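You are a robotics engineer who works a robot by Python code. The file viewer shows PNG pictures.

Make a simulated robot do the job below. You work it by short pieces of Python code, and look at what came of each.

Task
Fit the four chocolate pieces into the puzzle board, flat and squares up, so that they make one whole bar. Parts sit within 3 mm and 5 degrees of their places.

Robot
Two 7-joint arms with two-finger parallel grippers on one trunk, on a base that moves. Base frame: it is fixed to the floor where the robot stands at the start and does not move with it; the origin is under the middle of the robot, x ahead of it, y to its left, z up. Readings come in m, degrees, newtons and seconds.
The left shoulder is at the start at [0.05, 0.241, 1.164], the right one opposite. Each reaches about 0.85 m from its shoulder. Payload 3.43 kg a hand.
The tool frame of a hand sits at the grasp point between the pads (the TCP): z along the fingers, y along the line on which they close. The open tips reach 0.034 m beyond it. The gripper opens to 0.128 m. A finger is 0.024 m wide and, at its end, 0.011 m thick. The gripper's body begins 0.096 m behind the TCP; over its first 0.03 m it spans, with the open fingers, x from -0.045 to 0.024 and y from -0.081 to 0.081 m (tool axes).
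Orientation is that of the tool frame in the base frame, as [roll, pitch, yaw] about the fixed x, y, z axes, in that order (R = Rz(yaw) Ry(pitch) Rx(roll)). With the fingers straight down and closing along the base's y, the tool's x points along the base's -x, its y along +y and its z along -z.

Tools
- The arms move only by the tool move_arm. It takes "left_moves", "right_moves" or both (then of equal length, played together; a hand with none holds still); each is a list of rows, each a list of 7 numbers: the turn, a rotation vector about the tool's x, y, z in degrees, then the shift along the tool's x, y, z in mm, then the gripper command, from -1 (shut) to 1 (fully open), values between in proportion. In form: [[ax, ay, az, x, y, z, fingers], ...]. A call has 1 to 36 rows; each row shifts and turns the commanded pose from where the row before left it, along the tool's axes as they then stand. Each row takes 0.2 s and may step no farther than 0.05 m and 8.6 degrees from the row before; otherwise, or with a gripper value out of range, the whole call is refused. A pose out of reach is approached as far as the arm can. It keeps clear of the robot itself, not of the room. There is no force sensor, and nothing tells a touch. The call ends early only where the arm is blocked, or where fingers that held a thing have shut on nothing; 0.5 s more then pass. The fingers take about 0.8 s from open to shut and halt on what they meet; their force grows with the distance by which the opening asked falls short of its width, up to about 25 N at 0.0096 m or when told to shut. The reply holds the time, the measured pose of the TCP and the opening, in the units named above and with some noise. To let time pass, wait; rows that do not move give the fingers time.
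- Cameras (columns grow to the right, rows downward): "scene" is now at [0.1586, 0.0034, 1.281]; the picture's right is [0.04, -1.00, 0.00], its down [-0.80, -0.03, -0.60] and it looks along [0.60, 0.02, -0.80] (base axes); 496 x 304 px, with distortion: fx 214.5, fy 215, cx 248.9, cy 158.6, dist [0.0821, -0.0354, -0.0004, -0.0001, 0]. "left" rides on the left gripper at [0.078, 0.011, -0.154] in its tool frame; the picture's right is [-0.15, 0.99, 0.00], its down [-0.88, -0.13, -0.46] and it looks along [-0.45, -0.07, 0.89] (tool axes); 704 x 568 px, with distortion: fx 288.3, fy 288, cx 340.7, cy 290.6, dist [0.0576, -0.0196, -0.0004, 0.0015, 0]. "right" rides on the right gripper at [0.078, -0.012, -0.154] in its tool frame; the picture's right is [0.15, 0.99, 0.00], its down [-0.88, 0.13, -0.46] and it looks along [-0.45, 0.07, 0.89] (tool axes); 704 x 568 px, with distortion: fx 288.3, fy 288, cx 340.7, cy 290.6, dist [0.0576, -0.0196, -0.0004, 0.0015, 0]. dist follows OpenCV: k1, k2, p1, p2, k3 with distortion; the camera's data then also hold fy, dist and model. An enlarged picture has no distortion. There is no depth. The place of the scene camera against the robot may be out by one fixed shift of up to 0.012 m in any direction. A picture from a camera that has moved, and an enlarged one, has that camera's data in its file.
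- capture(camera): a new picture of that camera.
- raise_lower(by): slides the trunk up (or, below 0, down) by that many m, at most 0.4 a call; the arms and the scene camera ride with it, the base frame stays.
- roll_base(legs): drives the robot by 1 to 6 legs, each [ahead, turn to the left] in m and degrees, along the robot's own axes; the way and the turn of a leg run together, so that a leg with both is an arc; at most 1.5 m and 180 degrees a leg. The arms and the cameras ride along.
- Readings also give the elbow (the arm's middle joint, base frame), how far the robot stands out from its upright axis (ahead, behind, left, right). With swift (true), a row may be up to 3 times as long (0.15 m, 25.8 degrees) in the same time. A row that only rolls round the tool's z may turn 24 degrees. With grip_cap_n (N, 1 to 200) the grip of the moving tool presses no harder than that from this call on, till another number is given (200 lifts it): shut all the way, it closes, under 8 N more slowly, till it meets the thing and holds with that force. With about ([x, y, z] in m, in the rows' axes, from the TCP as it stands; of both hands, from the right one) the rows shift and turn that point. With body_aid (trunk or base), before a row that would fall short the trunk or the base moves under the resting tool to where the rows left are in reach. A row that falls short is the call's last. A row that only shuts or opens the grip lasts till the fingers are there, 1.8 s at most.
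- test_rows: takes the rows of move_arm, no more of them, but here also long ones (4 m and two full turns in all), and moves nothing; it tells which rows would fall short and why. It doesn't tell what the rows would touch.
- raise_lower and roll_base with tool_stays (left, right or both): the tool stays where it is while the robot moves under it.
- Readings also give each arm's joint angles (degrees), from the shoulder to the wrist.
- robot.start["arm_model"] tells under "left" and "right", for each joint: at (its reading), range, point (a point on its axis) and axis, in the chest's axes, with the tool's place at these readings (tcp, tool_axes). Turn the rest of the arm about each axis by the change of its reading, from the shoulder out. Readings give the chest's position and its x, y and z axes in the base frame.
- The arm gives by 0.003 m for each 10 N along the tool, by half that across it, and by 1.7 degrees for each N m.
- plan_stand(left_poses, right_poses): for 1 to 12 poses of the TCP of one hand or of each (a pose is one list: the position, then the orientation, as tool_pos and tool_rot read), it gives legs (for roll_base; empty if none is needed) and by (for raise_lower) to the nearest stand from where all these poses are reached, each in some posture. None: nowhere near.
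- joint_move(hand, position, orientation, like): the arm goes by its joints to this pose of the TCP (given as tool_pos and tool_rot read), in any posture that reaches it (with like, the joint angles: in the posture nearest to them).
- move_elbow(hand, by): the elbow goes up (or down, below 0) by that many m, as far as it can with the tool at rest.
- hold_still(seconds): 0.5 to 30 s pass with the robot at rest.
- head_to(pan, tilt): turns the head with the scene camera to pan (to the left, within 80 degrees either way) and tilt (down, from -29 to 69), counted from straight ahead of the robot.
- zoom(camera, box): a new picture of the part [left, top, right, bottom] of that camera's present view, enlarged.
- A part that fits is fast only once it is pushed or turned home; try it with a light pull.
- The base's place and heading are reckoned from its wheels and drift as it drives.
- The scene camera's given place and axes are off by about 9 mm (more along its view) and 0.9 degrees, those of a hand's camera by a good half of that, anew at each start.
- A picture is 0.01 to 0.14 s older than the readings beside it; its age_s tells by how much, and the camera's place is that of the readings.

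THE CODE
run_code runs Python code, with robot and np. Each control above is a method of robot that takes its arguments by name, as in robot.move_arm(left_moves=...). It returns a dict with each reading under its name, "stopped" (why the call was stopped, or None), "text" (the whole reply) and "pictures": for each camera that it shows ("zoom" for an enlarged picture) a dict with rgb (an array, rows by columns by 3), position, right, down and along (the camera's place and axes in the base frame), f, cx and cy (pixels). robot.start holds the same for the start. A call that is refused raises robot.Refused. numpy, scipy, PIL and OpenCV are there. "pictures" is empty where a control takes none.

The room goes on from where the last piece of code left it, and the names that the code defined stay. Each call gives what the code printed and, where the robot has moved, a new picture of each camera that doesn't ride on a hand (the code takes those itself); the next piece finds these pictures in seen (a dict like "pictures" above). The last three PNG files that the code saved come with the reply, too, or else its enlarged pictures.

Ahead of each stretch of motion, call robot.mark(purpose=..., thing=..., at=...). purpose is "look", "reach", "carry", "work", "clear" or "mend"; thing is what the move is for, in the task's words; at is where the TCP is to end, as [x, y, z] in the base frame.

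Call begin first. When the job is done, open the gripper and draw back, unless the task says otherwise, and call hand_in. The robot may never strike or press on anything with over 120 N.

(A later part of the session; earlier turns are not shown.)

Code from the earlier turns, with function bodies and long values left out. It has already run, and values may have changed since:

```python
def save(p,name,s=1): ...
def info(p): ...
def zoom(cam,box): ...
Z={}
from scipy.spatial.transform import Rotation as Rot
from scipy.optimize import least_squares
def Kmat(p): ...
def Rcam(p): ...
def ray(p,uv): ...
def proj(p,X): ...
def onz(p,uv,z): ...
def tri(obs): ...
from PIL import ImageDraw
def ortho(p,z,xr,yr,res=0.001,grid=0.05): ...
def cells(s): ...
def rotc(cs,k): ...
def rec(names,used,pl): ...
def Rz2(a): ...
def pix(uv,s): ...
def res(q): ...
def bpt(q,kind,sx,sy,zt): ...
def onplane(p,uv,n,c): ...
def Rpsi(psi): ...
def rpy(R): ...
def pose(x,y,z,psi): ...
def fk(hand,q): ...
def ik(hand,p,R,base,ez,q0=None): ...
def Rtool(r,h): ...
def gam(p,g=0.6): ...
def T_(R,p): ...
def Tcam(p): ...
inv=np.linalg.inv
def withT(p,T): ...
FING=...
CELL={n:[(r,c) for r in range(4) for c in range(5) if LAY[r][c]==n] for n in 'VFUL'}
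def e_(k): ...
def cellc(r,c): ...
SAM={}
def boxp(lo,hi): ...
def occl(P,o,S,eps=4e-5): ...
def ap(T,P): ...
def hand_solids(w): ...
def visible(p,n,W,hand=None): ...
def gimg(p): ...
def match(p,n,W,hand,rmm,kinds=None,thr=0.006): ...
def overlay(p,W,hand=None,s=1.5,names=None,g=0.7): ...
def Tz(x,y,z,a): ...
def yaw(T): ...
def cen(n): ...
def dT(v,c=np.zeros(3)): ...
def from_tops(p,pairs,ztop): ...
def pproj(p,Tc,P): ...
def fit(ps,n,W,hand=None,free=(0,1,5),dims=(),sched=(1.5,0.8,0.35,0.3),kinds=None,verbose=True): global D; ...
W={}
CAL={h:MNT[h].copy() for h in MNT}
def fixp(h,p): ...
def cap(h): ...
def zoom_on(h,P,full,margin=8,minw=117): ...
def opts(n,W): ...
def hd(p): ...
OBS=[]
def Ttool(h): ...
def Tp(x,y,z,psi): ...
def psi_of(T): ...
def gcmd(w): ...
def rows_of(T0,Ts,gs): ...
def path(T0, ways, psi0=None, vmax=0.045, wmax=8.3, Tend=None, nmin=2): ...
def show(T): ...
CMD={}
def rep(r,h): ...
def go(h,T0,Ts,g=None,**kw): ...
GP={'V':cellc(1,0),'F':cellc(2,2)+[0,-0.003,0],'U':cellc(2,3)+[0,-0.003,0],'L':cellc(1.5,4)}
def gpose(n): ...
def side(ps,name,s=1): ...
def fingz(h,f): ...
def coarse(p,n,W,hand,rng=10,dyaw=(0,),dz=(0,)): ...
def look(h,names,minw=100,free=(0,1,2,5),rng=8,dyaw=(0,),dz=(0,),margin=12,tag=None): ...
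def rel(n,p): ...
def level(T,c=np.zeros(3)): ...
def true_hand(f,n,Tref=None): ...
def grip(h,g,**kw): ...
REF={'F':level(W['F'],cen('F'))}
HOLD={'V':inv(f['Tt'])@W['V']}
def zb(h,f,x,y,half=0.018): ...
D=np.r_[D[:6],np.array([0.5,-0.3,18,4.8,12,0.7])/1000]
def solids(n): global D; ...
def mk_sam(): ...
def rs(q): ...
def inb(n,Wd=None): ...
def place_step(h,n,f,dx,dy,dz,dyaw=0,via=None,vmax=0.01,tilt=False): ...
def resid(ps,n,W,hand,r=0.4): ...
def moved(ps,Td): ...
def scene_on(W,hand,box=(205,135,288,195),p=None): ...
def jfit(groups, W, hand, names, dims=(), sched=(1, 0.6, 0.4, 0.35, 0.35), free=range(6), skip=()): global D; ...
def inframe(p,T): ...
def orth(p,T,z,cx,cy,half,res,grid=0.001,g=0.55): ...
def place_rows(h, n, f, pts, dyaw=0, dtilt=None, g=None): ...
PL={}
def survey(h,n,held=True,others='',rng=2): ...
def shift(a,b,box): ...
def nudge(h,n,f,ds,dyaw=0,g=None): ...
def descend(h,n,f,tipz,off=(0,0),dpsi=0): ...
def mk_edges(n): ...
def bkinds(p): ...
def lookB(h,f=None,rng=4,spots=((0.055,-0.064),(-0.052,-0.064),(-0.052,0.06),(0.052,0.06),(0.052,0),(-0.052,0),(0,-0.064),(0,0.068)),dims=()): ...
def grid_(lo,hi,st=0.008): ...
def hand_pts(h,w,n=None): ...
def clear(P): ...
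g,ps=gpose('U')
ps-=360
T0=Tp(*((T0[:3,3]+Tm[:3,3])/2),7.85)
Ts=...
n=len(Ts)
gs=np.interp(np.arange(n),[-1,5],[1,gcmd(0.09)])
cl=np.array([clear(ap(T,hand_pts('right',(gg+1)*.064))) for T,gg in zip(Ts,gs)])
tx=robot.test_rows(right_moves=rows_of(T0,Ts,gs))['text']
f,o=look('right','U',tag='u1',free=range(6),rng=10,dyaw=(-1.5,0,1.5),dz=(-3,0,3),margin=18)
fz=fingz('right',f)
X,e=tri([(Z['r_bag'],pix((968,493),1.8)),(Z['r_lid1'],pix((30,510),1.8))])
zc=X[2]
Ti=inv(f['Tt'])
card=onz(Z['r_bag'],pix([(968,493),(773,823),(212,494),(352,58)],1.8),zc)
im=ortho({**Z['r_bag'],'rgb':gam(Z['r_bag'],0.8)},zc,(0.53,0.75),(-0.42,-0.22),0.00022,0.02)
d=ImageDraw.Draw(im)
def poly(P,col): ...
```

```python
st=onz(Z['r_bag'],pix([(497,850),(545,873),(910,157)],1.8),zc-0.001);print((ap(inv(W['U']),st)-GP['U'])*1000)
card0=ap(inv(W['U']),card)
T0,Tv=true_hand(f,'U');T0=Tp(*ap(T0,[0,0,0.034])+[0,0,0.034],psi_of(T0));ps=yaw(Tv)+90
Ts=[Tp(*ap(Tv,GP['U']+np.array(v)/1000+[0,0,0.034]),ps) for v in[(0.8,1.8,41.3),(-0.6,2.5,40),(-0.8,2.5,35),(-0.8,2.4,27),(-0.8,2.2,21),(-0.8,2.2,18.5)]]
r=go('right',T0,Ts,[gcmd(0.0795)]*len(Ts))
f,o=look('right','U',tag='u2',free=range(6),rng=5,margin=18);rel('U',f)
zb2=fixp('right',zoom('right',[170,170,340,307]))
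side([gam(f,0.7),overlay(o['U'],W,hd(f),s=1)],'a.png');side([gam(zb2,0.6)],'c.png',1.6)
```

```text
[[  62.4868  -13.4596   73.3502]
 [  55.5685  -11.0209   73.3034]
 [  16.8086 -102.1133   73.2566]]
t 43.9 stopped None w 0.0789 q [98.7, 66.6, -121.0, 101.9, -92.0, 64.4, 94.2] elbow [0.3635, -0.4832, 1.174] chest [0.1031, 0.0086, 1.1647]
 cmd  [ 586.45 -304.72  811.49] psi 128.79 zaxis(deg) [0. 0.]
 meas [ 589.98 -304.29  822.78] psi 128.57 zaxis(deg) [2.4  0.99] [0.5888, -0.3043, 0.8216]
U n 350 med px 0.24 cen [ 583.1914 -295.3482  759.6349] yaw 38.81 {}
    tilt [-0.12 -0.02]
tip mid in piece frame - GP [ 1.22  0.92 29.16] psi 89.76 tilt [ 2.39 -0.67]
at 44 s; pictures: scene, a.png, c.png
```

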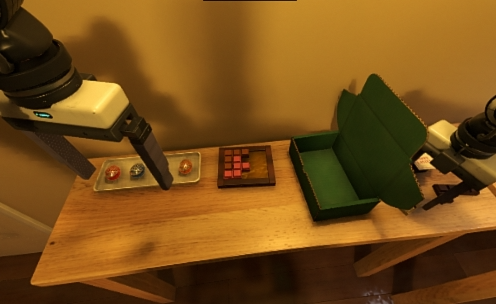

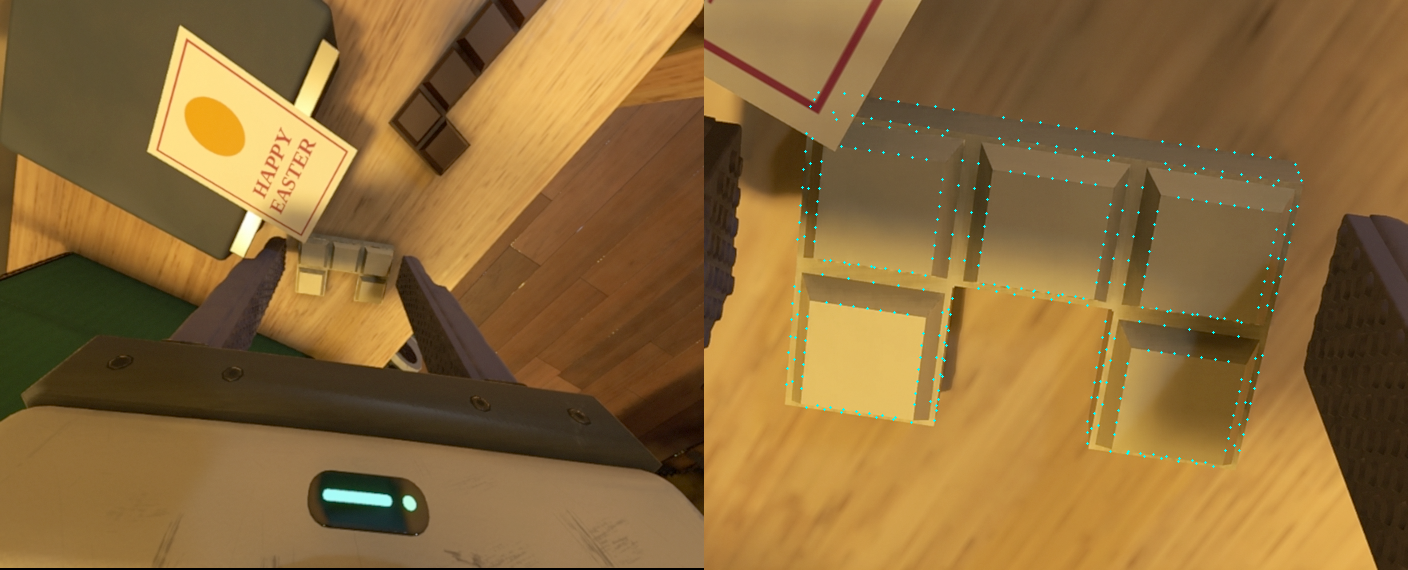

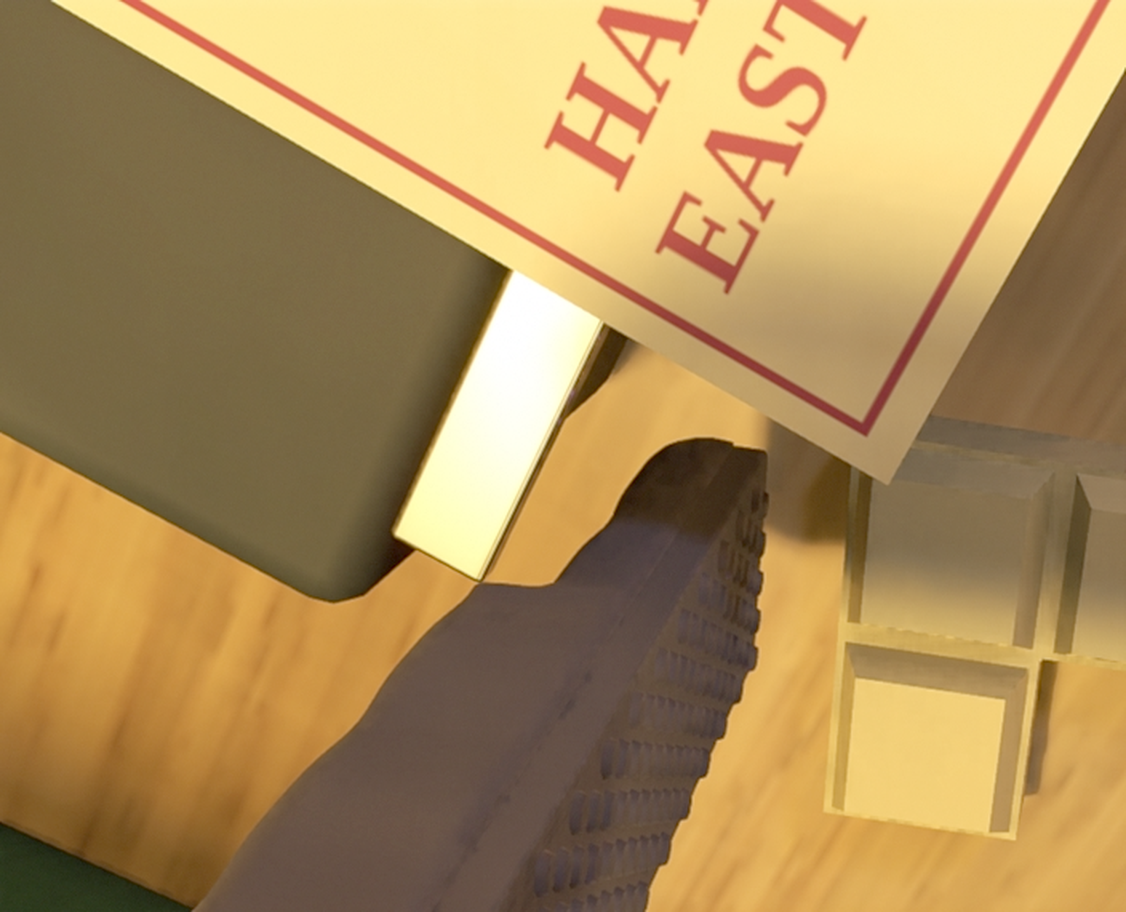

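```python
def inF(p,w,s=-1): return withT(p,Tz(0,-s*w/2,0,0)@CAL['right'])
print('shoulder in finger frame',tri([(inF(Z['rf0a'],0.1278),(79,258)),(inF(zb2,0.0789),pix((477,583),1.6))]))
Xs,e=tri([(inframe(zb2,W['U']),pix((481,579),1.6)),(inframe(fz[0],Tcam(OBS[-2]['p'])@OBS[-2]['Tco']),(166,262))]);print('strip corner in U-GP',(Xs-GP['U'])*1000,e,'in tool',ap(inv(f['Tt'])@W['U'],Xs)*1000)
Xs2,e=tri([(inframe(zb2,W['U']),pix((393,533),1.6)),(inframe(fz[0],Tcam(OBS[-2]['p'])@OBS[-2]['Tco']),(67,221))]);print((Xs2-GP['U'])*1000,e)
for z in(0.0733,0.071,0.068):
    X=onz(inframe(zb2,W['U']),pix([(481,579),(393,533)],1.6),z);print(z,(X-GP['U'])*1000,'tool',ap(inv(f['Tt'])@W['U'],X[0])*1000)
print('card corner',(onz(inframe(zb2,W['U']),pix([(890,484)],1.6),0.0741)-GP['U'])*1000)
sf=zoom('scene',[110,100,200,200]);save({'rgb':gam(sf,0.55)},'a.png',2.6)
s5=zoom('scene',[280,70,496,230]);save({'rgb':gam(s5,0.6)},'b.png',2.6);print(r['text'])
```

```text
shoulder in finger frame (array([ 0.0125, -0.0164, -0.0098]), [array([-0.1,  1.3]), array([ 0.1, -0.7])])
strip corner in U-GP [ 54.5337 -12.3448  76.5455] [array([-0.4, -2.1]), array([0.7, 3.7])] in tool [ 13.5544 -55.3009 -10.9606]
[ 62.8346 -13.208   72.688 ] [array([0.1, 0.6]), array([-0.1, -1. ])]
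0.0733 [[ 55.5987 -10.7212  73.3   ]
 [ 62.6015 -13.5277  73.3   ]] tool [ 11.8885 -56.2225  -7.6927]
0.071 [[ 56.3894  -9.7667  71.    ]
 [ 63.5033 -12.6176  71.    ]] tool [ 10.9038 -56.9126  -5.3731]
0.068 [[ 57.4208  -8.5217  68.    ]
 [ 64.6796 -11.4306  68.    ]] tool [  9.6193 -57.8126  -2.3476]
card corner [[ 23.5068 -23.9325  74.1   ]]
time: 43.9
left_tool_pos: [0.4284, 0.2706, 0.9908]
left_tool_rot: [179.8, 0.3, -179.9]
left_gripper_width: 0.128
left_joint angles: [97.2, 56.4, -85.3, 126.0, -80.7, 96.5, -117.4]
left_elbow: [0.2761, 0.5223, 1.1911]
right_tool_pos: [0.5888, -0.3043, 0.8216]
right_tool_rot: [-177.6, -0.7, -51.5]
right_gripper_width: 0.0789
right_joint angles: [98.7, 66.6, -121.0, 101.9, -92.0, 64.4, 94.2]
right_elbow: [0.3635, -0.4832, 1.174]
right joints allow a turn about the tool's z of: [70.0, -260.0]
trunk travel left (down, up): [-0.336, 0.065]
robot x, y, heading: [0.1036, 0.0043, 7.8]
stands out: [0.499, 0.28, 0.55, 0.586]
chest position: [0.1031, 0.0086, 1.1647]
chest axes: [[0.9907, 0.1362, 0.0024], [-0.1362, 0.9907, -0.0013], [-0.0025, 0.0009, 1.0]]
head pan, tilt: [2.2, 53.3]
at 44 s; pictures: a.png, b.png
```

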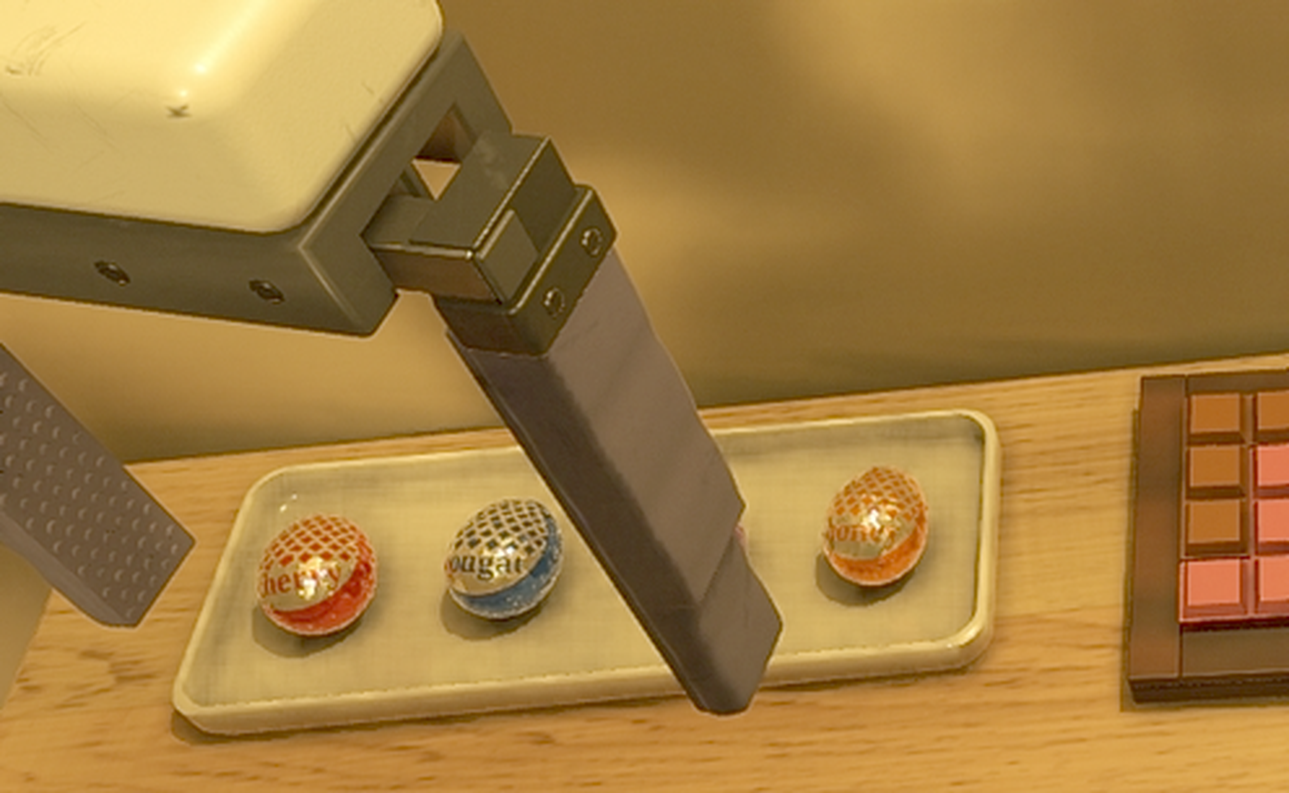

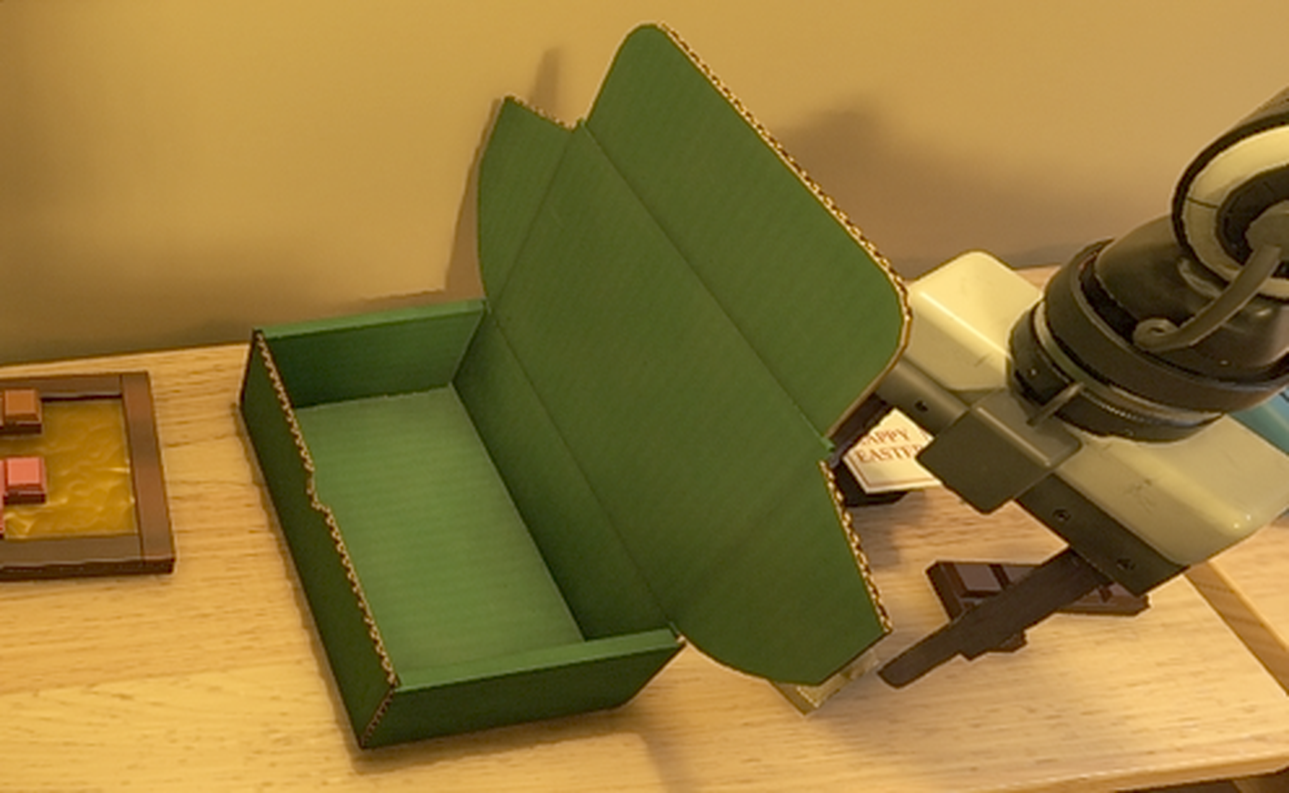

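```python
def Ttip(Tv,n,v,lean=0,dpsi=0):
    R=Tv[:3,:3]@Rot.from_euler('x',-lean,degrees=True).as_matrix()@Rpsi(90+dpsi);p=ap(Tv,GP[n]+np.array(v)/1000);return T_(R,p-R@[0,0,0.034])
Ts=[Ttip(Tv,'U',v,l) for v,l in[((-0.8,2.2,27),0),((-1.5,3.5,33),1.5),((-2,4.8,33),3.5),((-2,4.5,28),3.5),((-1.4,3.6,22),3.5),((-1,3.0,19),3.5)]]
print('wrist in U frame',ap(inv(Tv)@Ts[-1],[0,0,-0.2])-GP['U'],clear(ap(Ttip(Tv,'U',(0,2,5.5),3.5),hand_pts('right',0.079))))
robot.mark(purpose='mend',thing='white chocolate piece',at=[float(v) for v in Ts[-1][:3,3]])
r=go('right',CMD['right'],Ts)
f,o=look('right','U',tag='u3',free=range(6),rng=5,margin=18);rel('U',f)
STR=GP['U']+np.array([55.6,-10.8,73.3])/1000
print('lip corner in tool',ap(inv(f['Tt'])@W['U'],STR)*1000)
zb2=fixp('right',zoom('right',[170,170,340,307]))
side([gam(zb2,0.7),overlay(o['U'],W,hd(f),s=1)],'a.png')
```

```text
wrist in U frame [-0.001   0.0173  0.2526] (np.float64(0.023), np.float64(0.175))
t 45.4 stopped None w 0.08 q [97.8, 64.7, -121.8, 103.3, -96.1, 65.7, 99.0] elbow [0.3732, -0.4773, 1.1751] chest [0.1083, 0.0071, 1.1638]
 cmd  [ 584.49 -302.61  811.93] psi 128.79 zaxis(deg) [ 2.19 -2.73]
 meas [ 584.21 -305.29  811.48] psi 128.53 zaxis(deg) [ 2.12 -2.73] [0.5843, -0.3056, 0.8105]
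U n 346 med px 0.20 cen [ 581.6436 -296.9117  759.7403] yaw 38.76 {}
    tilt [0.16 0.09]
tip mid in piece frame - GP [-3.34  2.41 17.8 ] psi 89.77 tilt [ 0.13 -3.49]
lip corner in tool [ 16.3185 -59.1336 -20.4586]
at 45 s; pictures: scene, a.png
```

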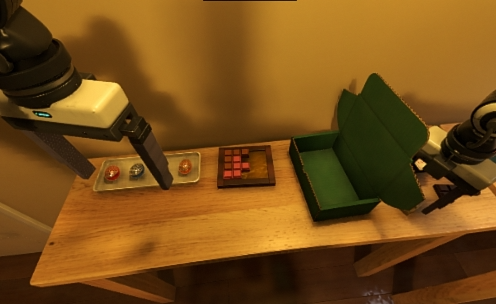

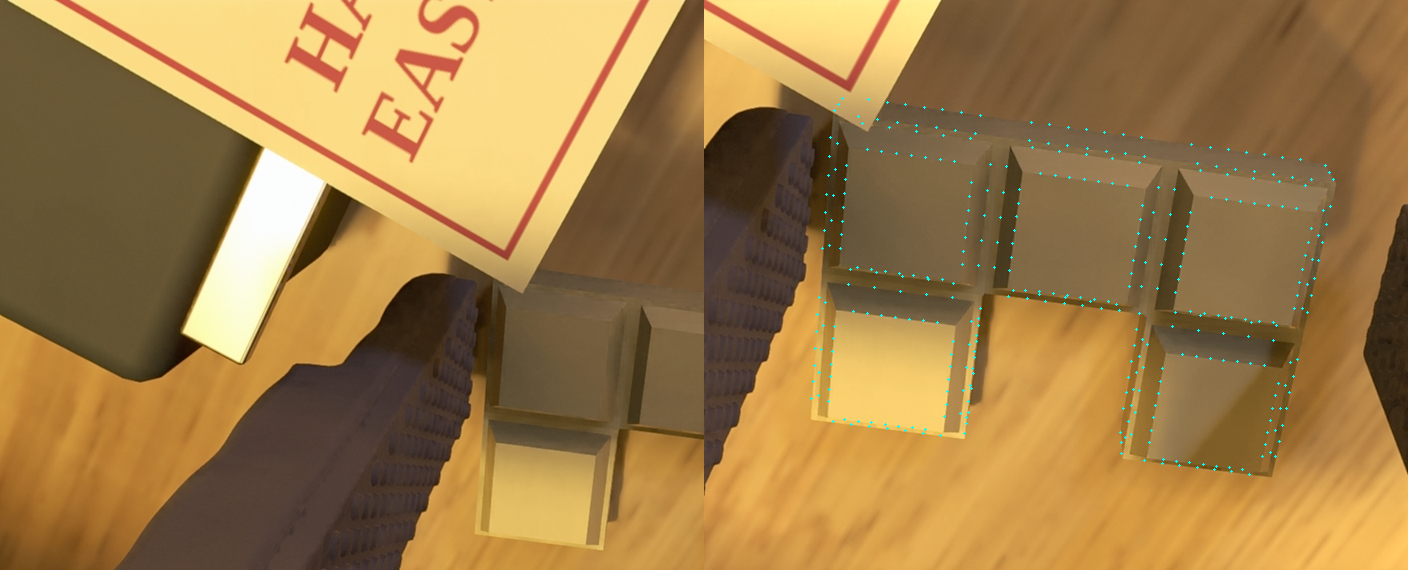

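```python
T0,Tv=true_hand(f,'U')
Ts=[Ttip(Tv,'U',v,3.5) for v in[(-1.3,2.3,16.5),(-0.6,2.0,12.5),(-0.6,1.7,8),(-0.6,1.5,6.0)]]
robot.mark(purpose='reach',thing='white chocolate piece',at=[float(v) for v in Ts[-1][:3,3]])
r=go('right',T0,Ts)
f,o=look('right','U',tag='u4',free=range(6),rng=4,margin=18);rel('U',f)
print('lip corner in tool',ap(inv(f['Tt'])@W['U'],STR)*1000)
zb2=fixp('right',zoom('right',[170,170,340,307]))
side([gam(zb2,0.7),overlay(o['U'],W,hd(f),s=1)],'a.png')
```

```text
t 46.7 stopped None w 0.08 q [96.0, 63.3, -121.9, 101.5, -96.4, 64.1, 99.0] elbow [0.3773, -0.471, 1.1689] chest [0.1083, 0.0071, 1.1638]
 cmd  [ 586.83 -304.32  799.68] psi 128.76 zaxis(deg) [ 2.19 -2.73]
 meas [ 588.25 -303.03  798.12] psi 128.55 zaxis(deg) [ 2.07 -2.74] [0.5875, -0.3021, 0.8004]
U n 349 med px 0.19 cen [ 581.8346 -295.988   758.0654] yaw 38.80 {}
    tilt [0.19 0.21]
tip mid in piece frame - GP [0.49 1.05 6.11] psi 89.75 tilt [ 0.18 -3.39]
lip corner in tool [ 15.5507 -55.3829 -32.1982]
at 47 s; pictures: scene, a.png
```

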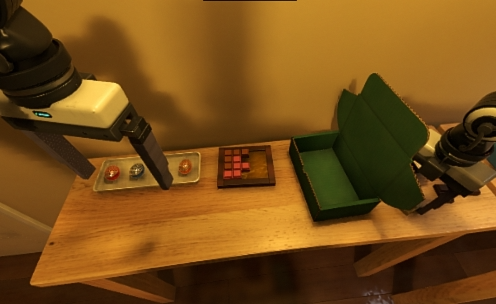

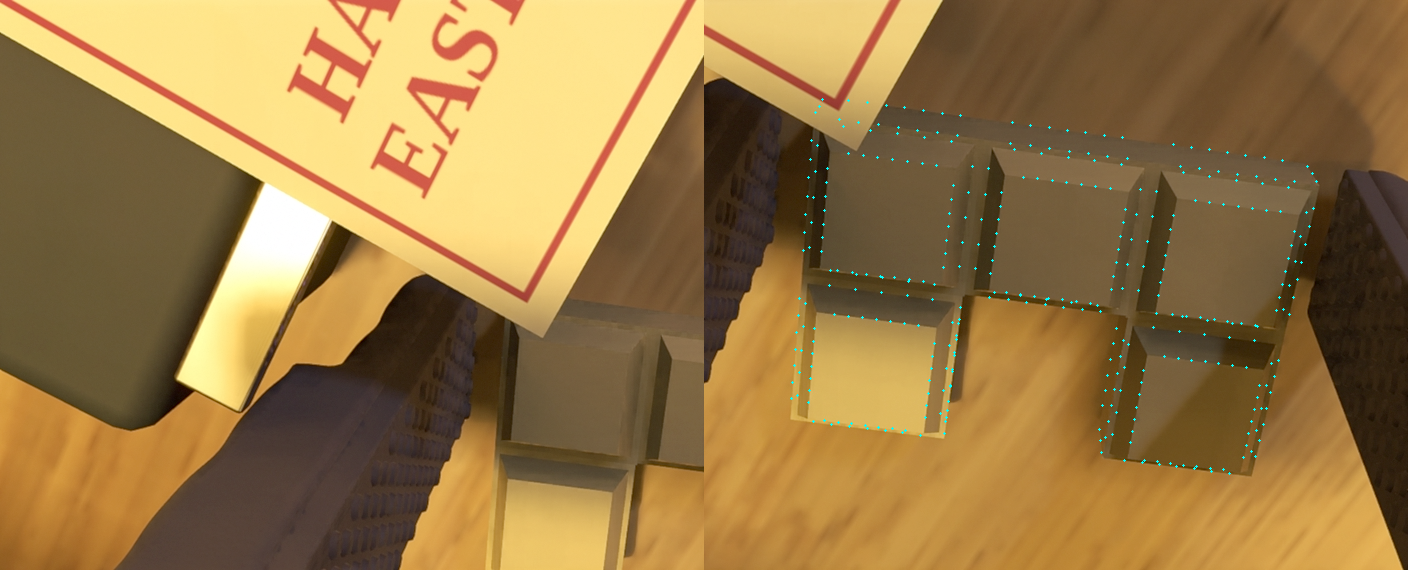

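```python
r=grip('right',-1,grip_cap_n=15)
f,o=look('right','U',tag='u5',free=range(6),rng=3);Tr=rel('U',f)
HOLD['U']=inv(f['Tt'])@W['U']
T0,Tv=true_hand(f,'U');c=T0[:3,3];p0=psi_of(T0)
Tg=REF['B']@Tz(0,-0.002,0,0)@inv(HOLD['U']);g=Tg[:3,3];ps=psi_of(Tg);print(show(T0),show(Tg))
Ts=path(T0,[(c[0]-0.004,c[1]-0.001,0.85,p0),(0.53,-0.325,0.98,p0-3),(0.455,-0.30,1.10,p0-10),(0.445,-0.13,1.10,ps+8),(0.55,0.045,1.0,ps),(g[0],g[1],0.90,ps),(g[0],g[1],g[2]+0.024,ps)],vmax=0.036,Tend=Tg);print(len(Ts))
HP=hand_pts('right',0.071,'U')
cardP=ap(Tv,np.array([card0[1]+(card0[0]-card0[1])*a+(card0[2]-card0[1])*b for a in np.linspace(0,1,20) for b in np.linspace(0,1,30)]+[STR]))
from scipy.spatial import cKDTree
kd=cKDTree(cardP)
for T in Ts: P=ap(T,HP);print(T[:3,3].round(3),round(psi_of(T)),np.array(clear(P)),kd.query(P)[0].min().round(3))
print(robot.test_rows(right_moves=rows_of(T0,Ts,[-1]*len(Ts)))['text'])
side([gam(f,0.7),overlay(o['U'],W,hd(f),s=1)],'a.png')
```

```text
t 47.6 stopped None w 0.0706 q [96.0, 63.4, -121.9, 101.6, -96.4, 64.1, 99.0] elbow [0.3773, -0.471, 1.1689] chest [0.1083, 0.0071, 1.1638]
 cmd  [ 586.83 -304.32  799.68] psi 128.76 zaxis(deg) [ 2.19 -2.73]
 meas [ 588.25 -303.07  798.21] psi 128.55 zaxis(deg) [ 2.11 -2.71] [0.5875, -0.3021, 0.8005]
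U n 330 med px 0.23 cen [ 582.4604 -295.6078  758.1098] yaw 38.80 {}
    tilt [0.25 0.22]
tip mid in piece frame - GP [-0.23  1.12  6.16] psi 89.75 tilt [ 0.28 -3.42]
[ 588.08 -303.22  798.2 ] psi 128.55 zaxis(deg) [ 2.36 -2.49] [607.72  77.02 814.69] psi 101.90 zaxis(deg) [ 0.99 -3.28]
26
[ 0.586 -0.304  0.814] 129 [0.025 0.176] 0.003
[ 0.58  -0.306  0.846] 128 [0.025 0.183] 0.009
[ 0.57 -0.31  0.88] 128 [0.026 0.194] 0.023
[ 0.558 -0.314  0.913] 127 [0.029 0.208] 0.051
[ 0.544 -0.318  0.946] 126 [0.03  0.224] 0.084
[ 0.528 -0.319  0.978] 125 [0.041 0.241] 0.119
[ 0.511 -0.317  1.009] 124 [0.046 0.258] 0.154
[ 0.493 -0.313  1.039] 122 [0.044 0.274] 0.189
[ 0.475 -0.301  1.067] 120 [0.045 0.288] 0.223
[ 0.461 -0.276  1.088] 118 [0.035 0.295] 0.25
[ 0.453 -0.243  1.098] 116 [0.034 0.294] 0.27
[ 0.45  -0.208  1.1  ] 114 [0.033 0.287] 0.282
[ 0.451 -0.172  1.097] 112 [0.05  0.276] 0.29
[ 0.457 -0.138  1.09 ] 110 [0.075 0.261] 0.296
[ 0.467 -0.105  1.08 ] 109 [0.1   0.242] 0.301
[ 0.48  -0.075  1.067] 107 [0.123 0.222] 0.306
[ 0.495 -0.046  1.052] 106 [0.144 0.199] 0.312
[ 0.512 -0.019  1.036] 105 [0.163 0.174] 0.319
[0.529 0.006 1.018] 104 [0.155 0.15 ] 0.327
[0.546 0.03  0.997] 103 [0.143 0.125] 0.334
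[0.564 0.05  0.974] 102 [0.13  0.102] 0.341
[0.581 0.062 0.945] 102 [0.115 0.082] 0.341
[0.596 0.07  0.914] 102 [0.098 0.066] 0.339
[0.604 0.075 0.88 ] 102 [0.088 0.056] 0.32
[0.607 0.077 0.852] 102 [0.088 0.053] 0.305
[0.608 0.077 0.839] 102 [0.088 0.052] 0.298
every row is in reach
at 48 s; pictures: scene, a.png
```

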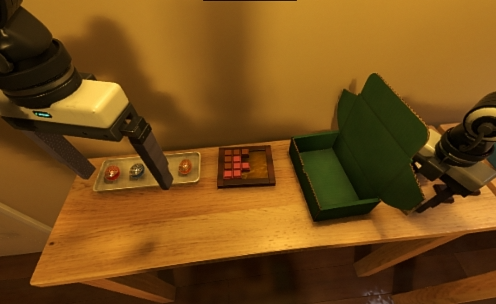

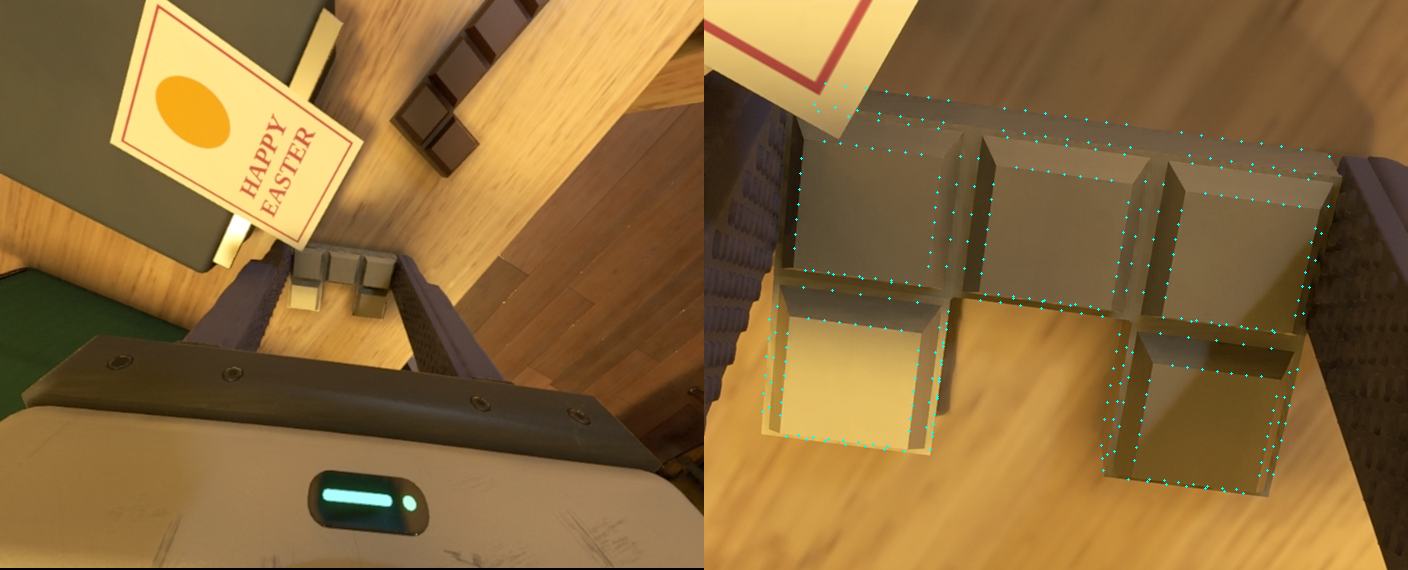

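```python
T0=f['Tt'].copy();T0[2,3]+=0.0015;c=T0[:3,3];p0=psi_of(T0)
Ts=path(T0,[(c[0]-0.006,c[1]-0.001,0.85,p0),(0.53,-0.325,0.98,p0-3),(0.455,-0.30,1.10,p0-10),(0.445,-0.13,1.10,ps+8),(0.55,0.045,1.0,ps),(g[0],g[1],0.90,ps),(g[0],g[1],g[2]+0.025,ps)],vmax=0.036,Tend=Tg)
robot.mark(purpose='carry',thing='white chocolate piece',at=[float(v) for v in g])
r=go('right',T0,Ts)
f,o,pb,zs=survey('right','U',others='VF')
side([overlay(pb,W,hd(pb),s=2)],'b.png')
```

```text
t 53.4 stopped None w 0.0705 q [94.3, 0.6, -115.2, 67.7, -77.8, 71.6, 149.8] elbow [0.4986, -0.1679, 1.1782] chest [0.1079, 0.0078, 1.1648]
 cmd  [607.72  77.02 839.69] psi 101.90 zaxis(deg) [ 0.99 -3.28]
 meas [607.54  78.94 840.39] psi 102.23 zaxis(deg) [ 0.99 -3.35] [0.6047, 0.0781, 0.8402]
B n 205 med px 0.12 cen [616.279  105.539  774.2995] yaw 12.11 {}
    tilt [-0.16 -0.06] ('ot0', 'if0', 'ob1', 'ot2', 'if2', 'ot3', 'if3')
    {'if0': (14, 0.09, 0.09), 'if2': (13, 0.03, 0.03), 'if3': (2, -0.26, 0.26), 'ob1': (91, 0.0, 0.02), 'ot0': (33, -0.01, 0.02), 'ot1': (91, 0.03, 0.03), 'ot2': (54, 0.0, 0.02)}
U n 328 med px 0.21 cen [605.8623  88.2418 800.4118] yaw 12.47 {}
    tilt [0.05 0.02]
V n 144 med px 0.06 cen [630.7119 143.9463 774.0599] yaw 12.28 {}
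    tilt [ 0.43 -0.34]
F n 198 med px 0.16 cen [594.4091 126.064  774.508 ] yaw 12.46 {}
    tilt [ 0.42 -0.02]
U in board: d [-1.74 -0.31 26.16] yaw 0.36 tilt [0.22 0.03]
V in board: d [ 0.57  0.92 -0.32] yaw 0.17 tilt [ 0.52 -0.4 ]
F in board: d [-0.27  0.66  0.25] yaw 0.35 tilt [ 0.58 -0.08]
tip mid in piece frame - GP [-0.23  1.08  6.04] psi 89.76 tilt [ 0.29 -3.48]
at 53 s; pictures: scene, b.png
```

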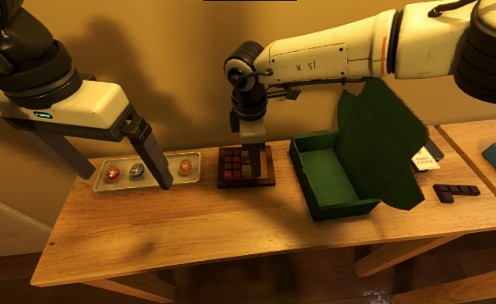

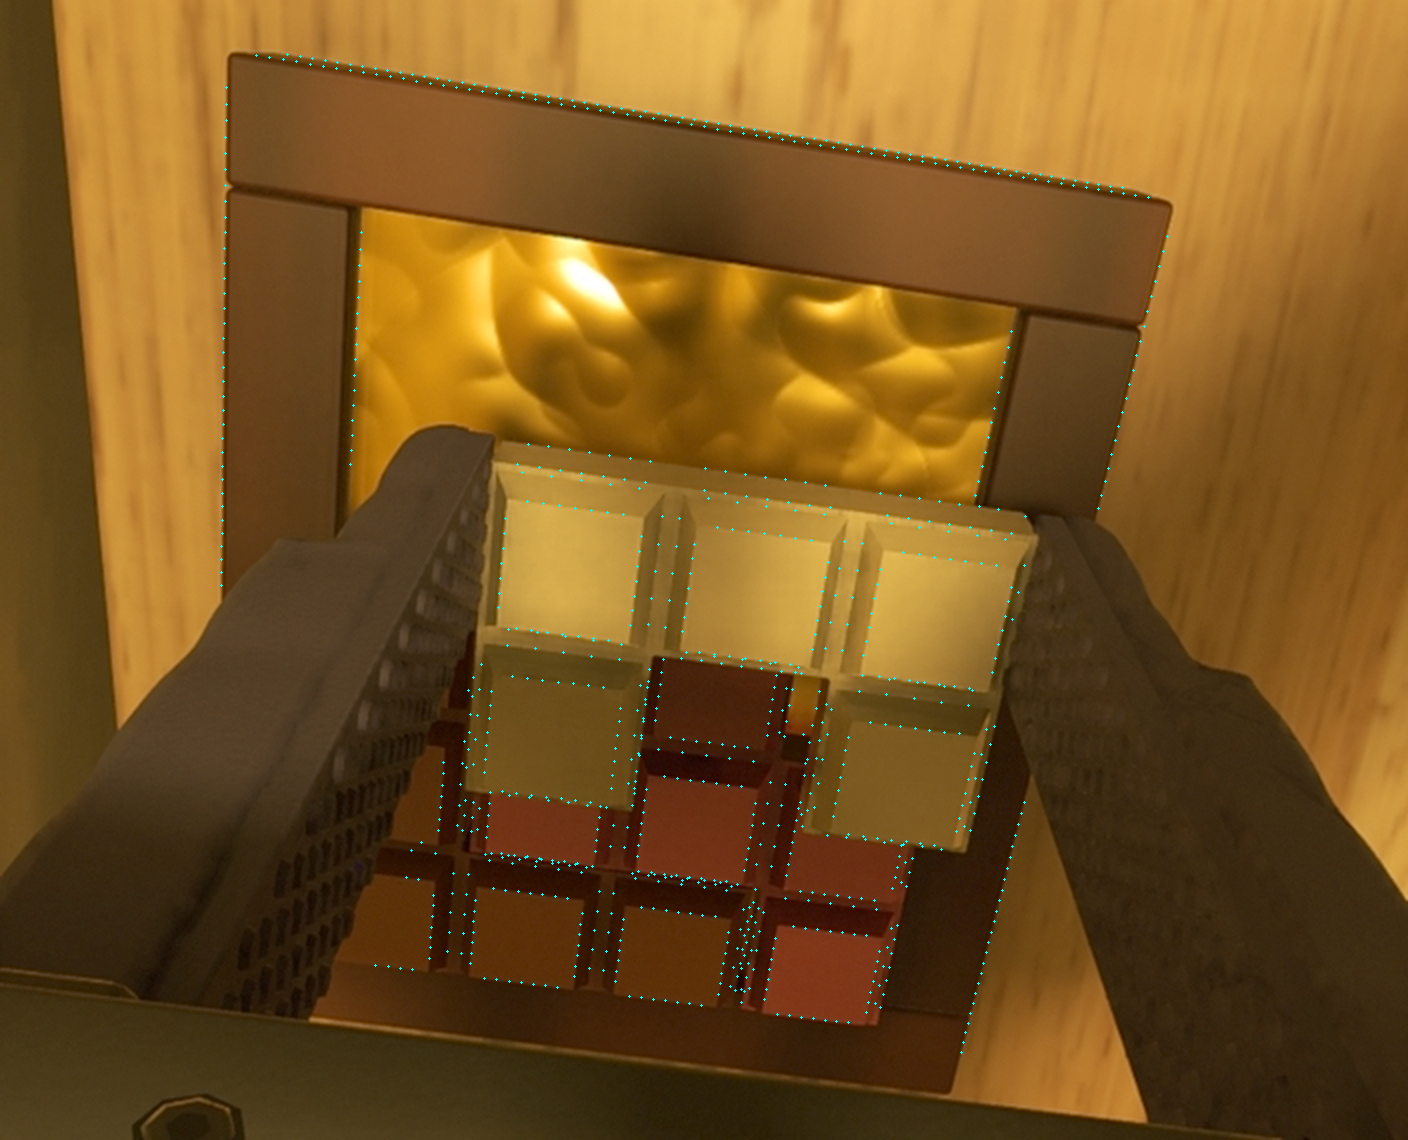

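```python
def PLset(n,dx,dy,a): PL[n]=dT(np.array([dx/1000,dy/1000,0,0,0,np.radians(a)]),cen(n))
PLset('V',0.5,0.7,0.12);PLset('F',-0.32,0.66,0.33)
def rigid(ps,f,sched=(.5,.35,.3,.3)):
    # board pose (6) + planar poses of the placed pieces (3 each), all flat on the floor
    names=list(PL);ks=bkinds(f)
    for r in sched:
        for m in names: W[m]=W['B']@PL[m]
        M=[(p,Tcam(p),n,*match(p,n,W,hd(f),r,ks if n=='B' else ('top','st','fb') if r<.4 else ('top',))) for p in ps for n in ['B']+names]
        def un(q):
            B=W['B']@dT(q[:6]);P={m:PL[m]@dT(np.array([q[6+3*j],q[7+3*j],0,0,0,q[8+3*j]]),cen(m)) for j,m in enumerate(names)};return B,P
        def fn(q):
            B,P=un(q);Wd={'B':B,**{m:B@P[m] for m in names}}
            return np.concatenate([((pproj(p,Tc,ap(Wd[n],SAM[n][0][i]@D))-u)*nn).sum(1) for p,Tc,n,i,u,nn in M]+[q[6:]*np.tile([3000,3000,150],len(names))])
        o=least_squares(fn,np.zeros(6+3*len(names)),loss='cauchy',f_scale=0.7,x_scale=1e-3);W['B'],P=un(o.x);PL.update(P)
    for m in names: W[m]=W['B']@PL[m]
    print('rigid n',len(o.fun),'med',np.median(np.abs(o.fun)).round(2),'B',(W['B'][:3,3]*1000).round(1),round(yaw(W['B']),2),'tilt',np.degrees(W['B'][:2,2]).round(2))
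import io,contextlib
def survey2(h,n,held=True,rng=2):
    f=cap(h)
    if held: W[n]=f['Tt']@HOLD[n]
    for m,T in PL.items(): W[m]=REF['B']@T
    with contextlib.redirect_stdout(io.StringIO()):
        f,o=look(h,n,free=range(6),rng=rng,tag='s');pb,zs=lookB(h,f)
    for m,T in PL.items(): W[m]=W['B']@T
    ex=[zoom_on(h,opts(m,W),f) for m in PL]+[o[n]]
    rigid(zs+ex,f,sched=(.8,.5,.35,.3,.3))
    for m in list(PL)+[n]: inb(m)
    if held: rel(n,f)
    return f,o,pb,zs+ex
f,o,pb,zs=survey2('right','U')
r=place_rows('right','U',f,[(-0.9,-0.9,24),(-0.2,-1.4,20),(-0.1,-1.5,16),(-0.1,-1.5,13.5)],dyaw=0.15)
f,o,pb,zs=survey2('right','U')
side([overlay(pb,W,hd(pb),s=1),gam(zoom('scene',[205,135,288,195]))],'b.png')
```

```text
rigid n 1693 med 0.17 B [616.4 105.6 774.3] 12.12 tilt [ 0.3  -0.02]
V in board: d [ 0.44  0.74 -0.  ] yaw 0.11 tilt [0. 0.]
F in board: d [-0.39  0.74 -0.  ] yaw 0.33 tilt [-0.  0.]
U in board: d [-2.08 -0.27 26.05] yaw 0.35 tilt [-0.22  0.09]
tip mid in piece frame - GP [-0.23  1.07  6.05] psi 89.76 tilt [ 0.32 -3.48]
t 54.7 stopped None w 0.0705 q [92.9, 0.3, -115.8, 66.6, -78.4, 70.6, 149.8] elbow [0.4914, -0.165, 1.1722] chest [0.1079, 0.0078, 1.1648]
 cmd  [607.36  77.51 828.1 ] psi 102.06 zaxis(deg) [ 1.28 -3.38]
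 meas [610.05  76.29 827.93] psi 101.63 zaxis(deg) [ 1.03 -3.48] [0.6093, 0.0758, 0.8277]
rigid n 1606 med 0.15 B [617.5 104.2 774.1] 12.03 tilt [0.23 0.03]
V in board: d [0.43 0.73 0.  ] yaw 0.11 tilt [-0.  0.]
F in board: d [-0.4   0.73 -0.  ] yaw 0.35 tilt [-0.  0.]
U in board: d [-0.73 -1.96 13.75] yaw -0.16 tilt [-0.19  0.09]
tip mid in piece frame - GP [-0.23  1.06  6.07] psi 89.76 tilt [ 0.34 -3.54]
at 55 s; pictures: scene, b.png
```

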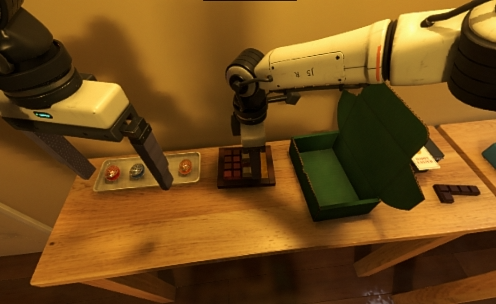

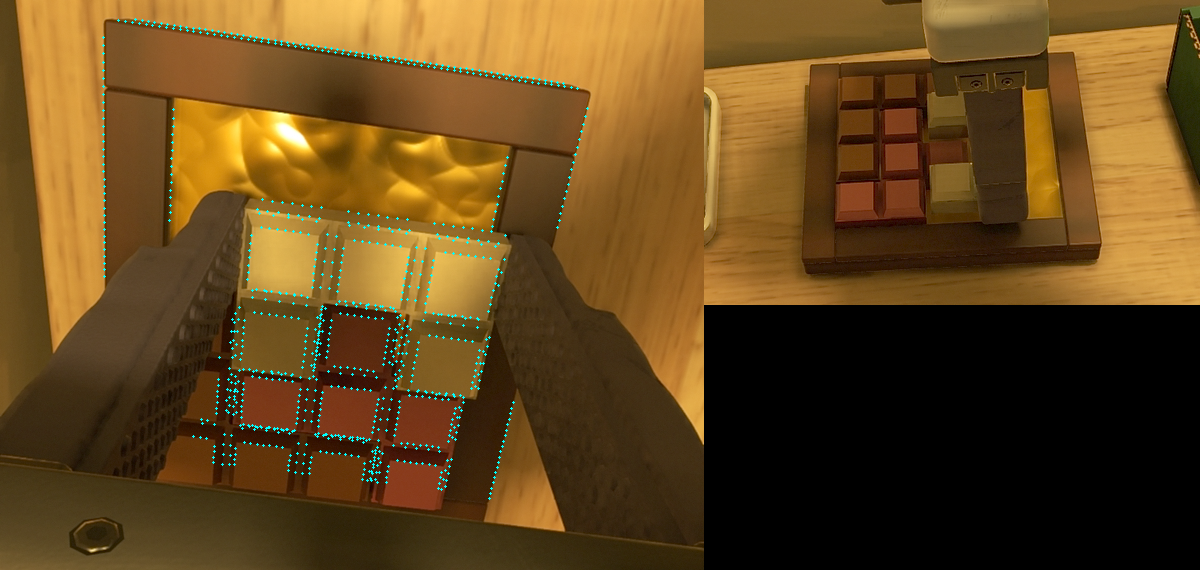

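```python
r=place_rows('right','U',f,[(-0.3,-1.8,12.7),(-0.22,-1.7,11.9)],dyaw=0.22)
f,o,pb,zs=survey2('right','U')
side([overlay(pb,W,hd(pb),s=1)],'b.png')
```

```text
t 55.4 stopped None w 0.0705 q [92.7, 0.1, -115.8, 66.1, -78.4, 70.7, 149.2] elbow [0.4896, -0.1646, 1.1692] chest [0.108, 0.0078, 1.1648]
 cmd  [607.3   77.32 826.52] psi 102.13 zaxis(deg) [ 1.29 -3.44]
 meas [609.41  77.31 825.25] psi 102.09 zaxis(deg) [ 1.02 -3.46] [0.6081, 0.0785, 0.8259]
rigid n 1597 med 0.16 B [615.8 104.2 772.7] 11.96 tilt [ 0.21 -0.  ]
V in board: d [ 0.44  0.7  -0.  ] yaw 0.10 tilt [-0. -0.]
F in board: d [-0.38  0.71  0.  ] yaw 0.35 tilt [-0. -0.]
U in board: d [ 0.46 -1.15 12.47] yaw 0.35 tilt [-0.17  0.11]
tip mid in piece frame - GP [-0.23  1.06  6.07] psi 89.77 tilt [ 0.29 -3.54]
at 55 s; pictures: scene, b.png
```

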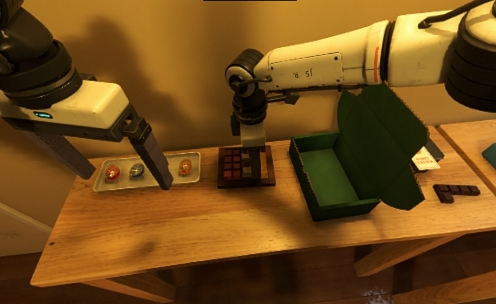

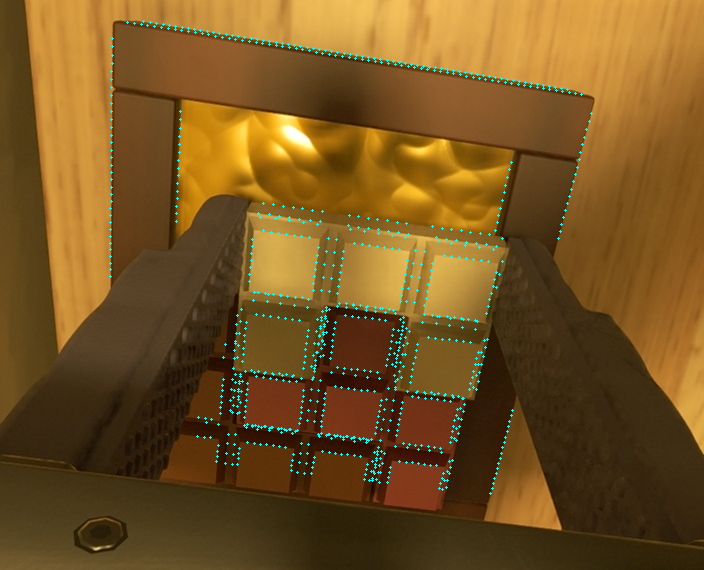

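```python
r=place_rows('right','U',f,[(-0.1,-1.25,11.6),(-0.15,-1.25,9.7)],dyaw=0.3)
f,o,pb,zs=survey2('right','U')
side([overlay(pb,W,hd(pb),s=1)],'b.png')
```

```text
t 56.0 stopped None w 0.0705 q [92.5, 0.2, -116.0, 66.2, -78.6, 70.3, 149.2] elbow [0.4952, -0.1638, 1.17] chest [0.108, 0.0078, 1.1648]
 cmd  [607.33  77.79 824.32] psi 102.22 zaxis(deg) [ 1.23 -3.46]
 meas [610.42  76.57 822.94] psi 102.12 zaxis(deg) [ 1.07 -3.54] [0.61, 0.0769, 0.8234]
rigid n 1476 med 0.15 B [617.8 104.  772.7] 12.01 tilt [0.24 0.11]
V in board: d [0.44 0.71 0.  ] yaw 0.10 tilt [-0. -0.]
F in board: d [-0.42  0.7  -0.  ] yaw 0.32 tilt [-0. -0.]
U in board: d [-0.59 -1.51 10.16] yaw 0.34 tilt [-0.23  0.08]
tip mid in piece frame - GP [-0.23  1.05  6.1 ] psi 89.77 tilt [ 0.32 -3.56]
at 56 s; pictures: scene, b.png
```

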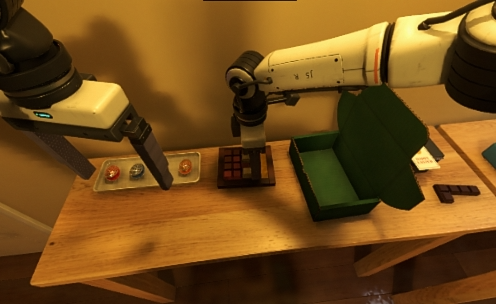

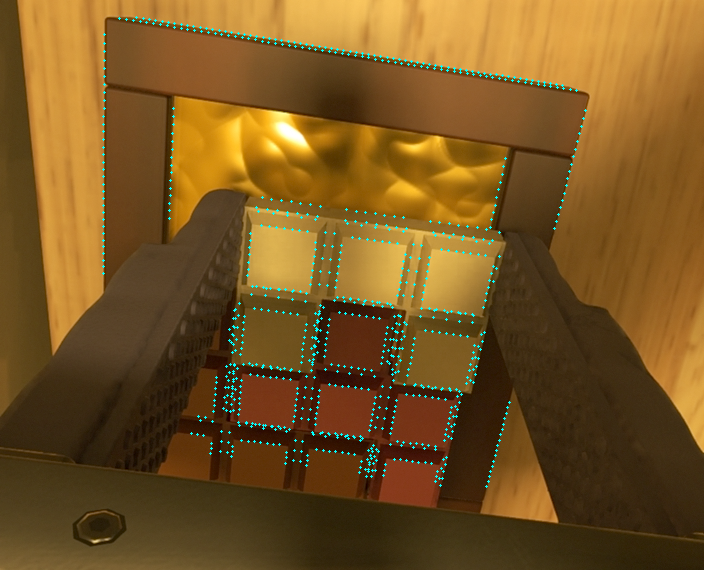

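```python
r=place_rows('right','U',f,[(-0.2,-1.3,8.5),(0.2,-0.9,6.5),(0.2,-0.5,4.5),(0.1,0.0,2.7),(-0.05,0.4,1.7)],dyaw=0.2)
f,o,pb,zs=survey2('right','U')
side([overlay(pb,W,hd(pb),s=1),gam(zoom('scene',[205,135,288,195]))],'b.png')
```

```text
t 57.2 stopped None w 0.0705 q [91.2, -0.7, -116.2, 64.5, -78.9, 70.0, 148.6] elbow [0.4917, -0.1606, 1.1618] chest [0.1076, 0.0077, 1.1649]
 cmd  [607.01  79.39 816.34] psi 102.12 zaxis(deg) [ 1.31 -3.44]
 meas [610.56  78.46 814.33] psi 102.20 zaxis(deg) [ 0.84 -3.46] [0.6101, 0.0785, 0.8148]
rigid n 1261 med 0.16 B [616.9 104.1 773.3] 12.07 tilt [ 0.36 -0.06]
V in board: d [ 0.51  0.71 -0.  ] yaw 0.26 tilt [-0. -0.]
F in board: d [-0.54  0.65  0.  ] yaw 0.98 tilt [-0.  0.]
U in board: d [0.64 0.06 1.02] yaw 0.36 tilt [-0.13  0.13]
tip mid in piece frame - GP [-0.23  1.07  6.04] psi 89.78 tilt [ 0.29 -3.56]
at 57 s; pictures: scene, b.png
```

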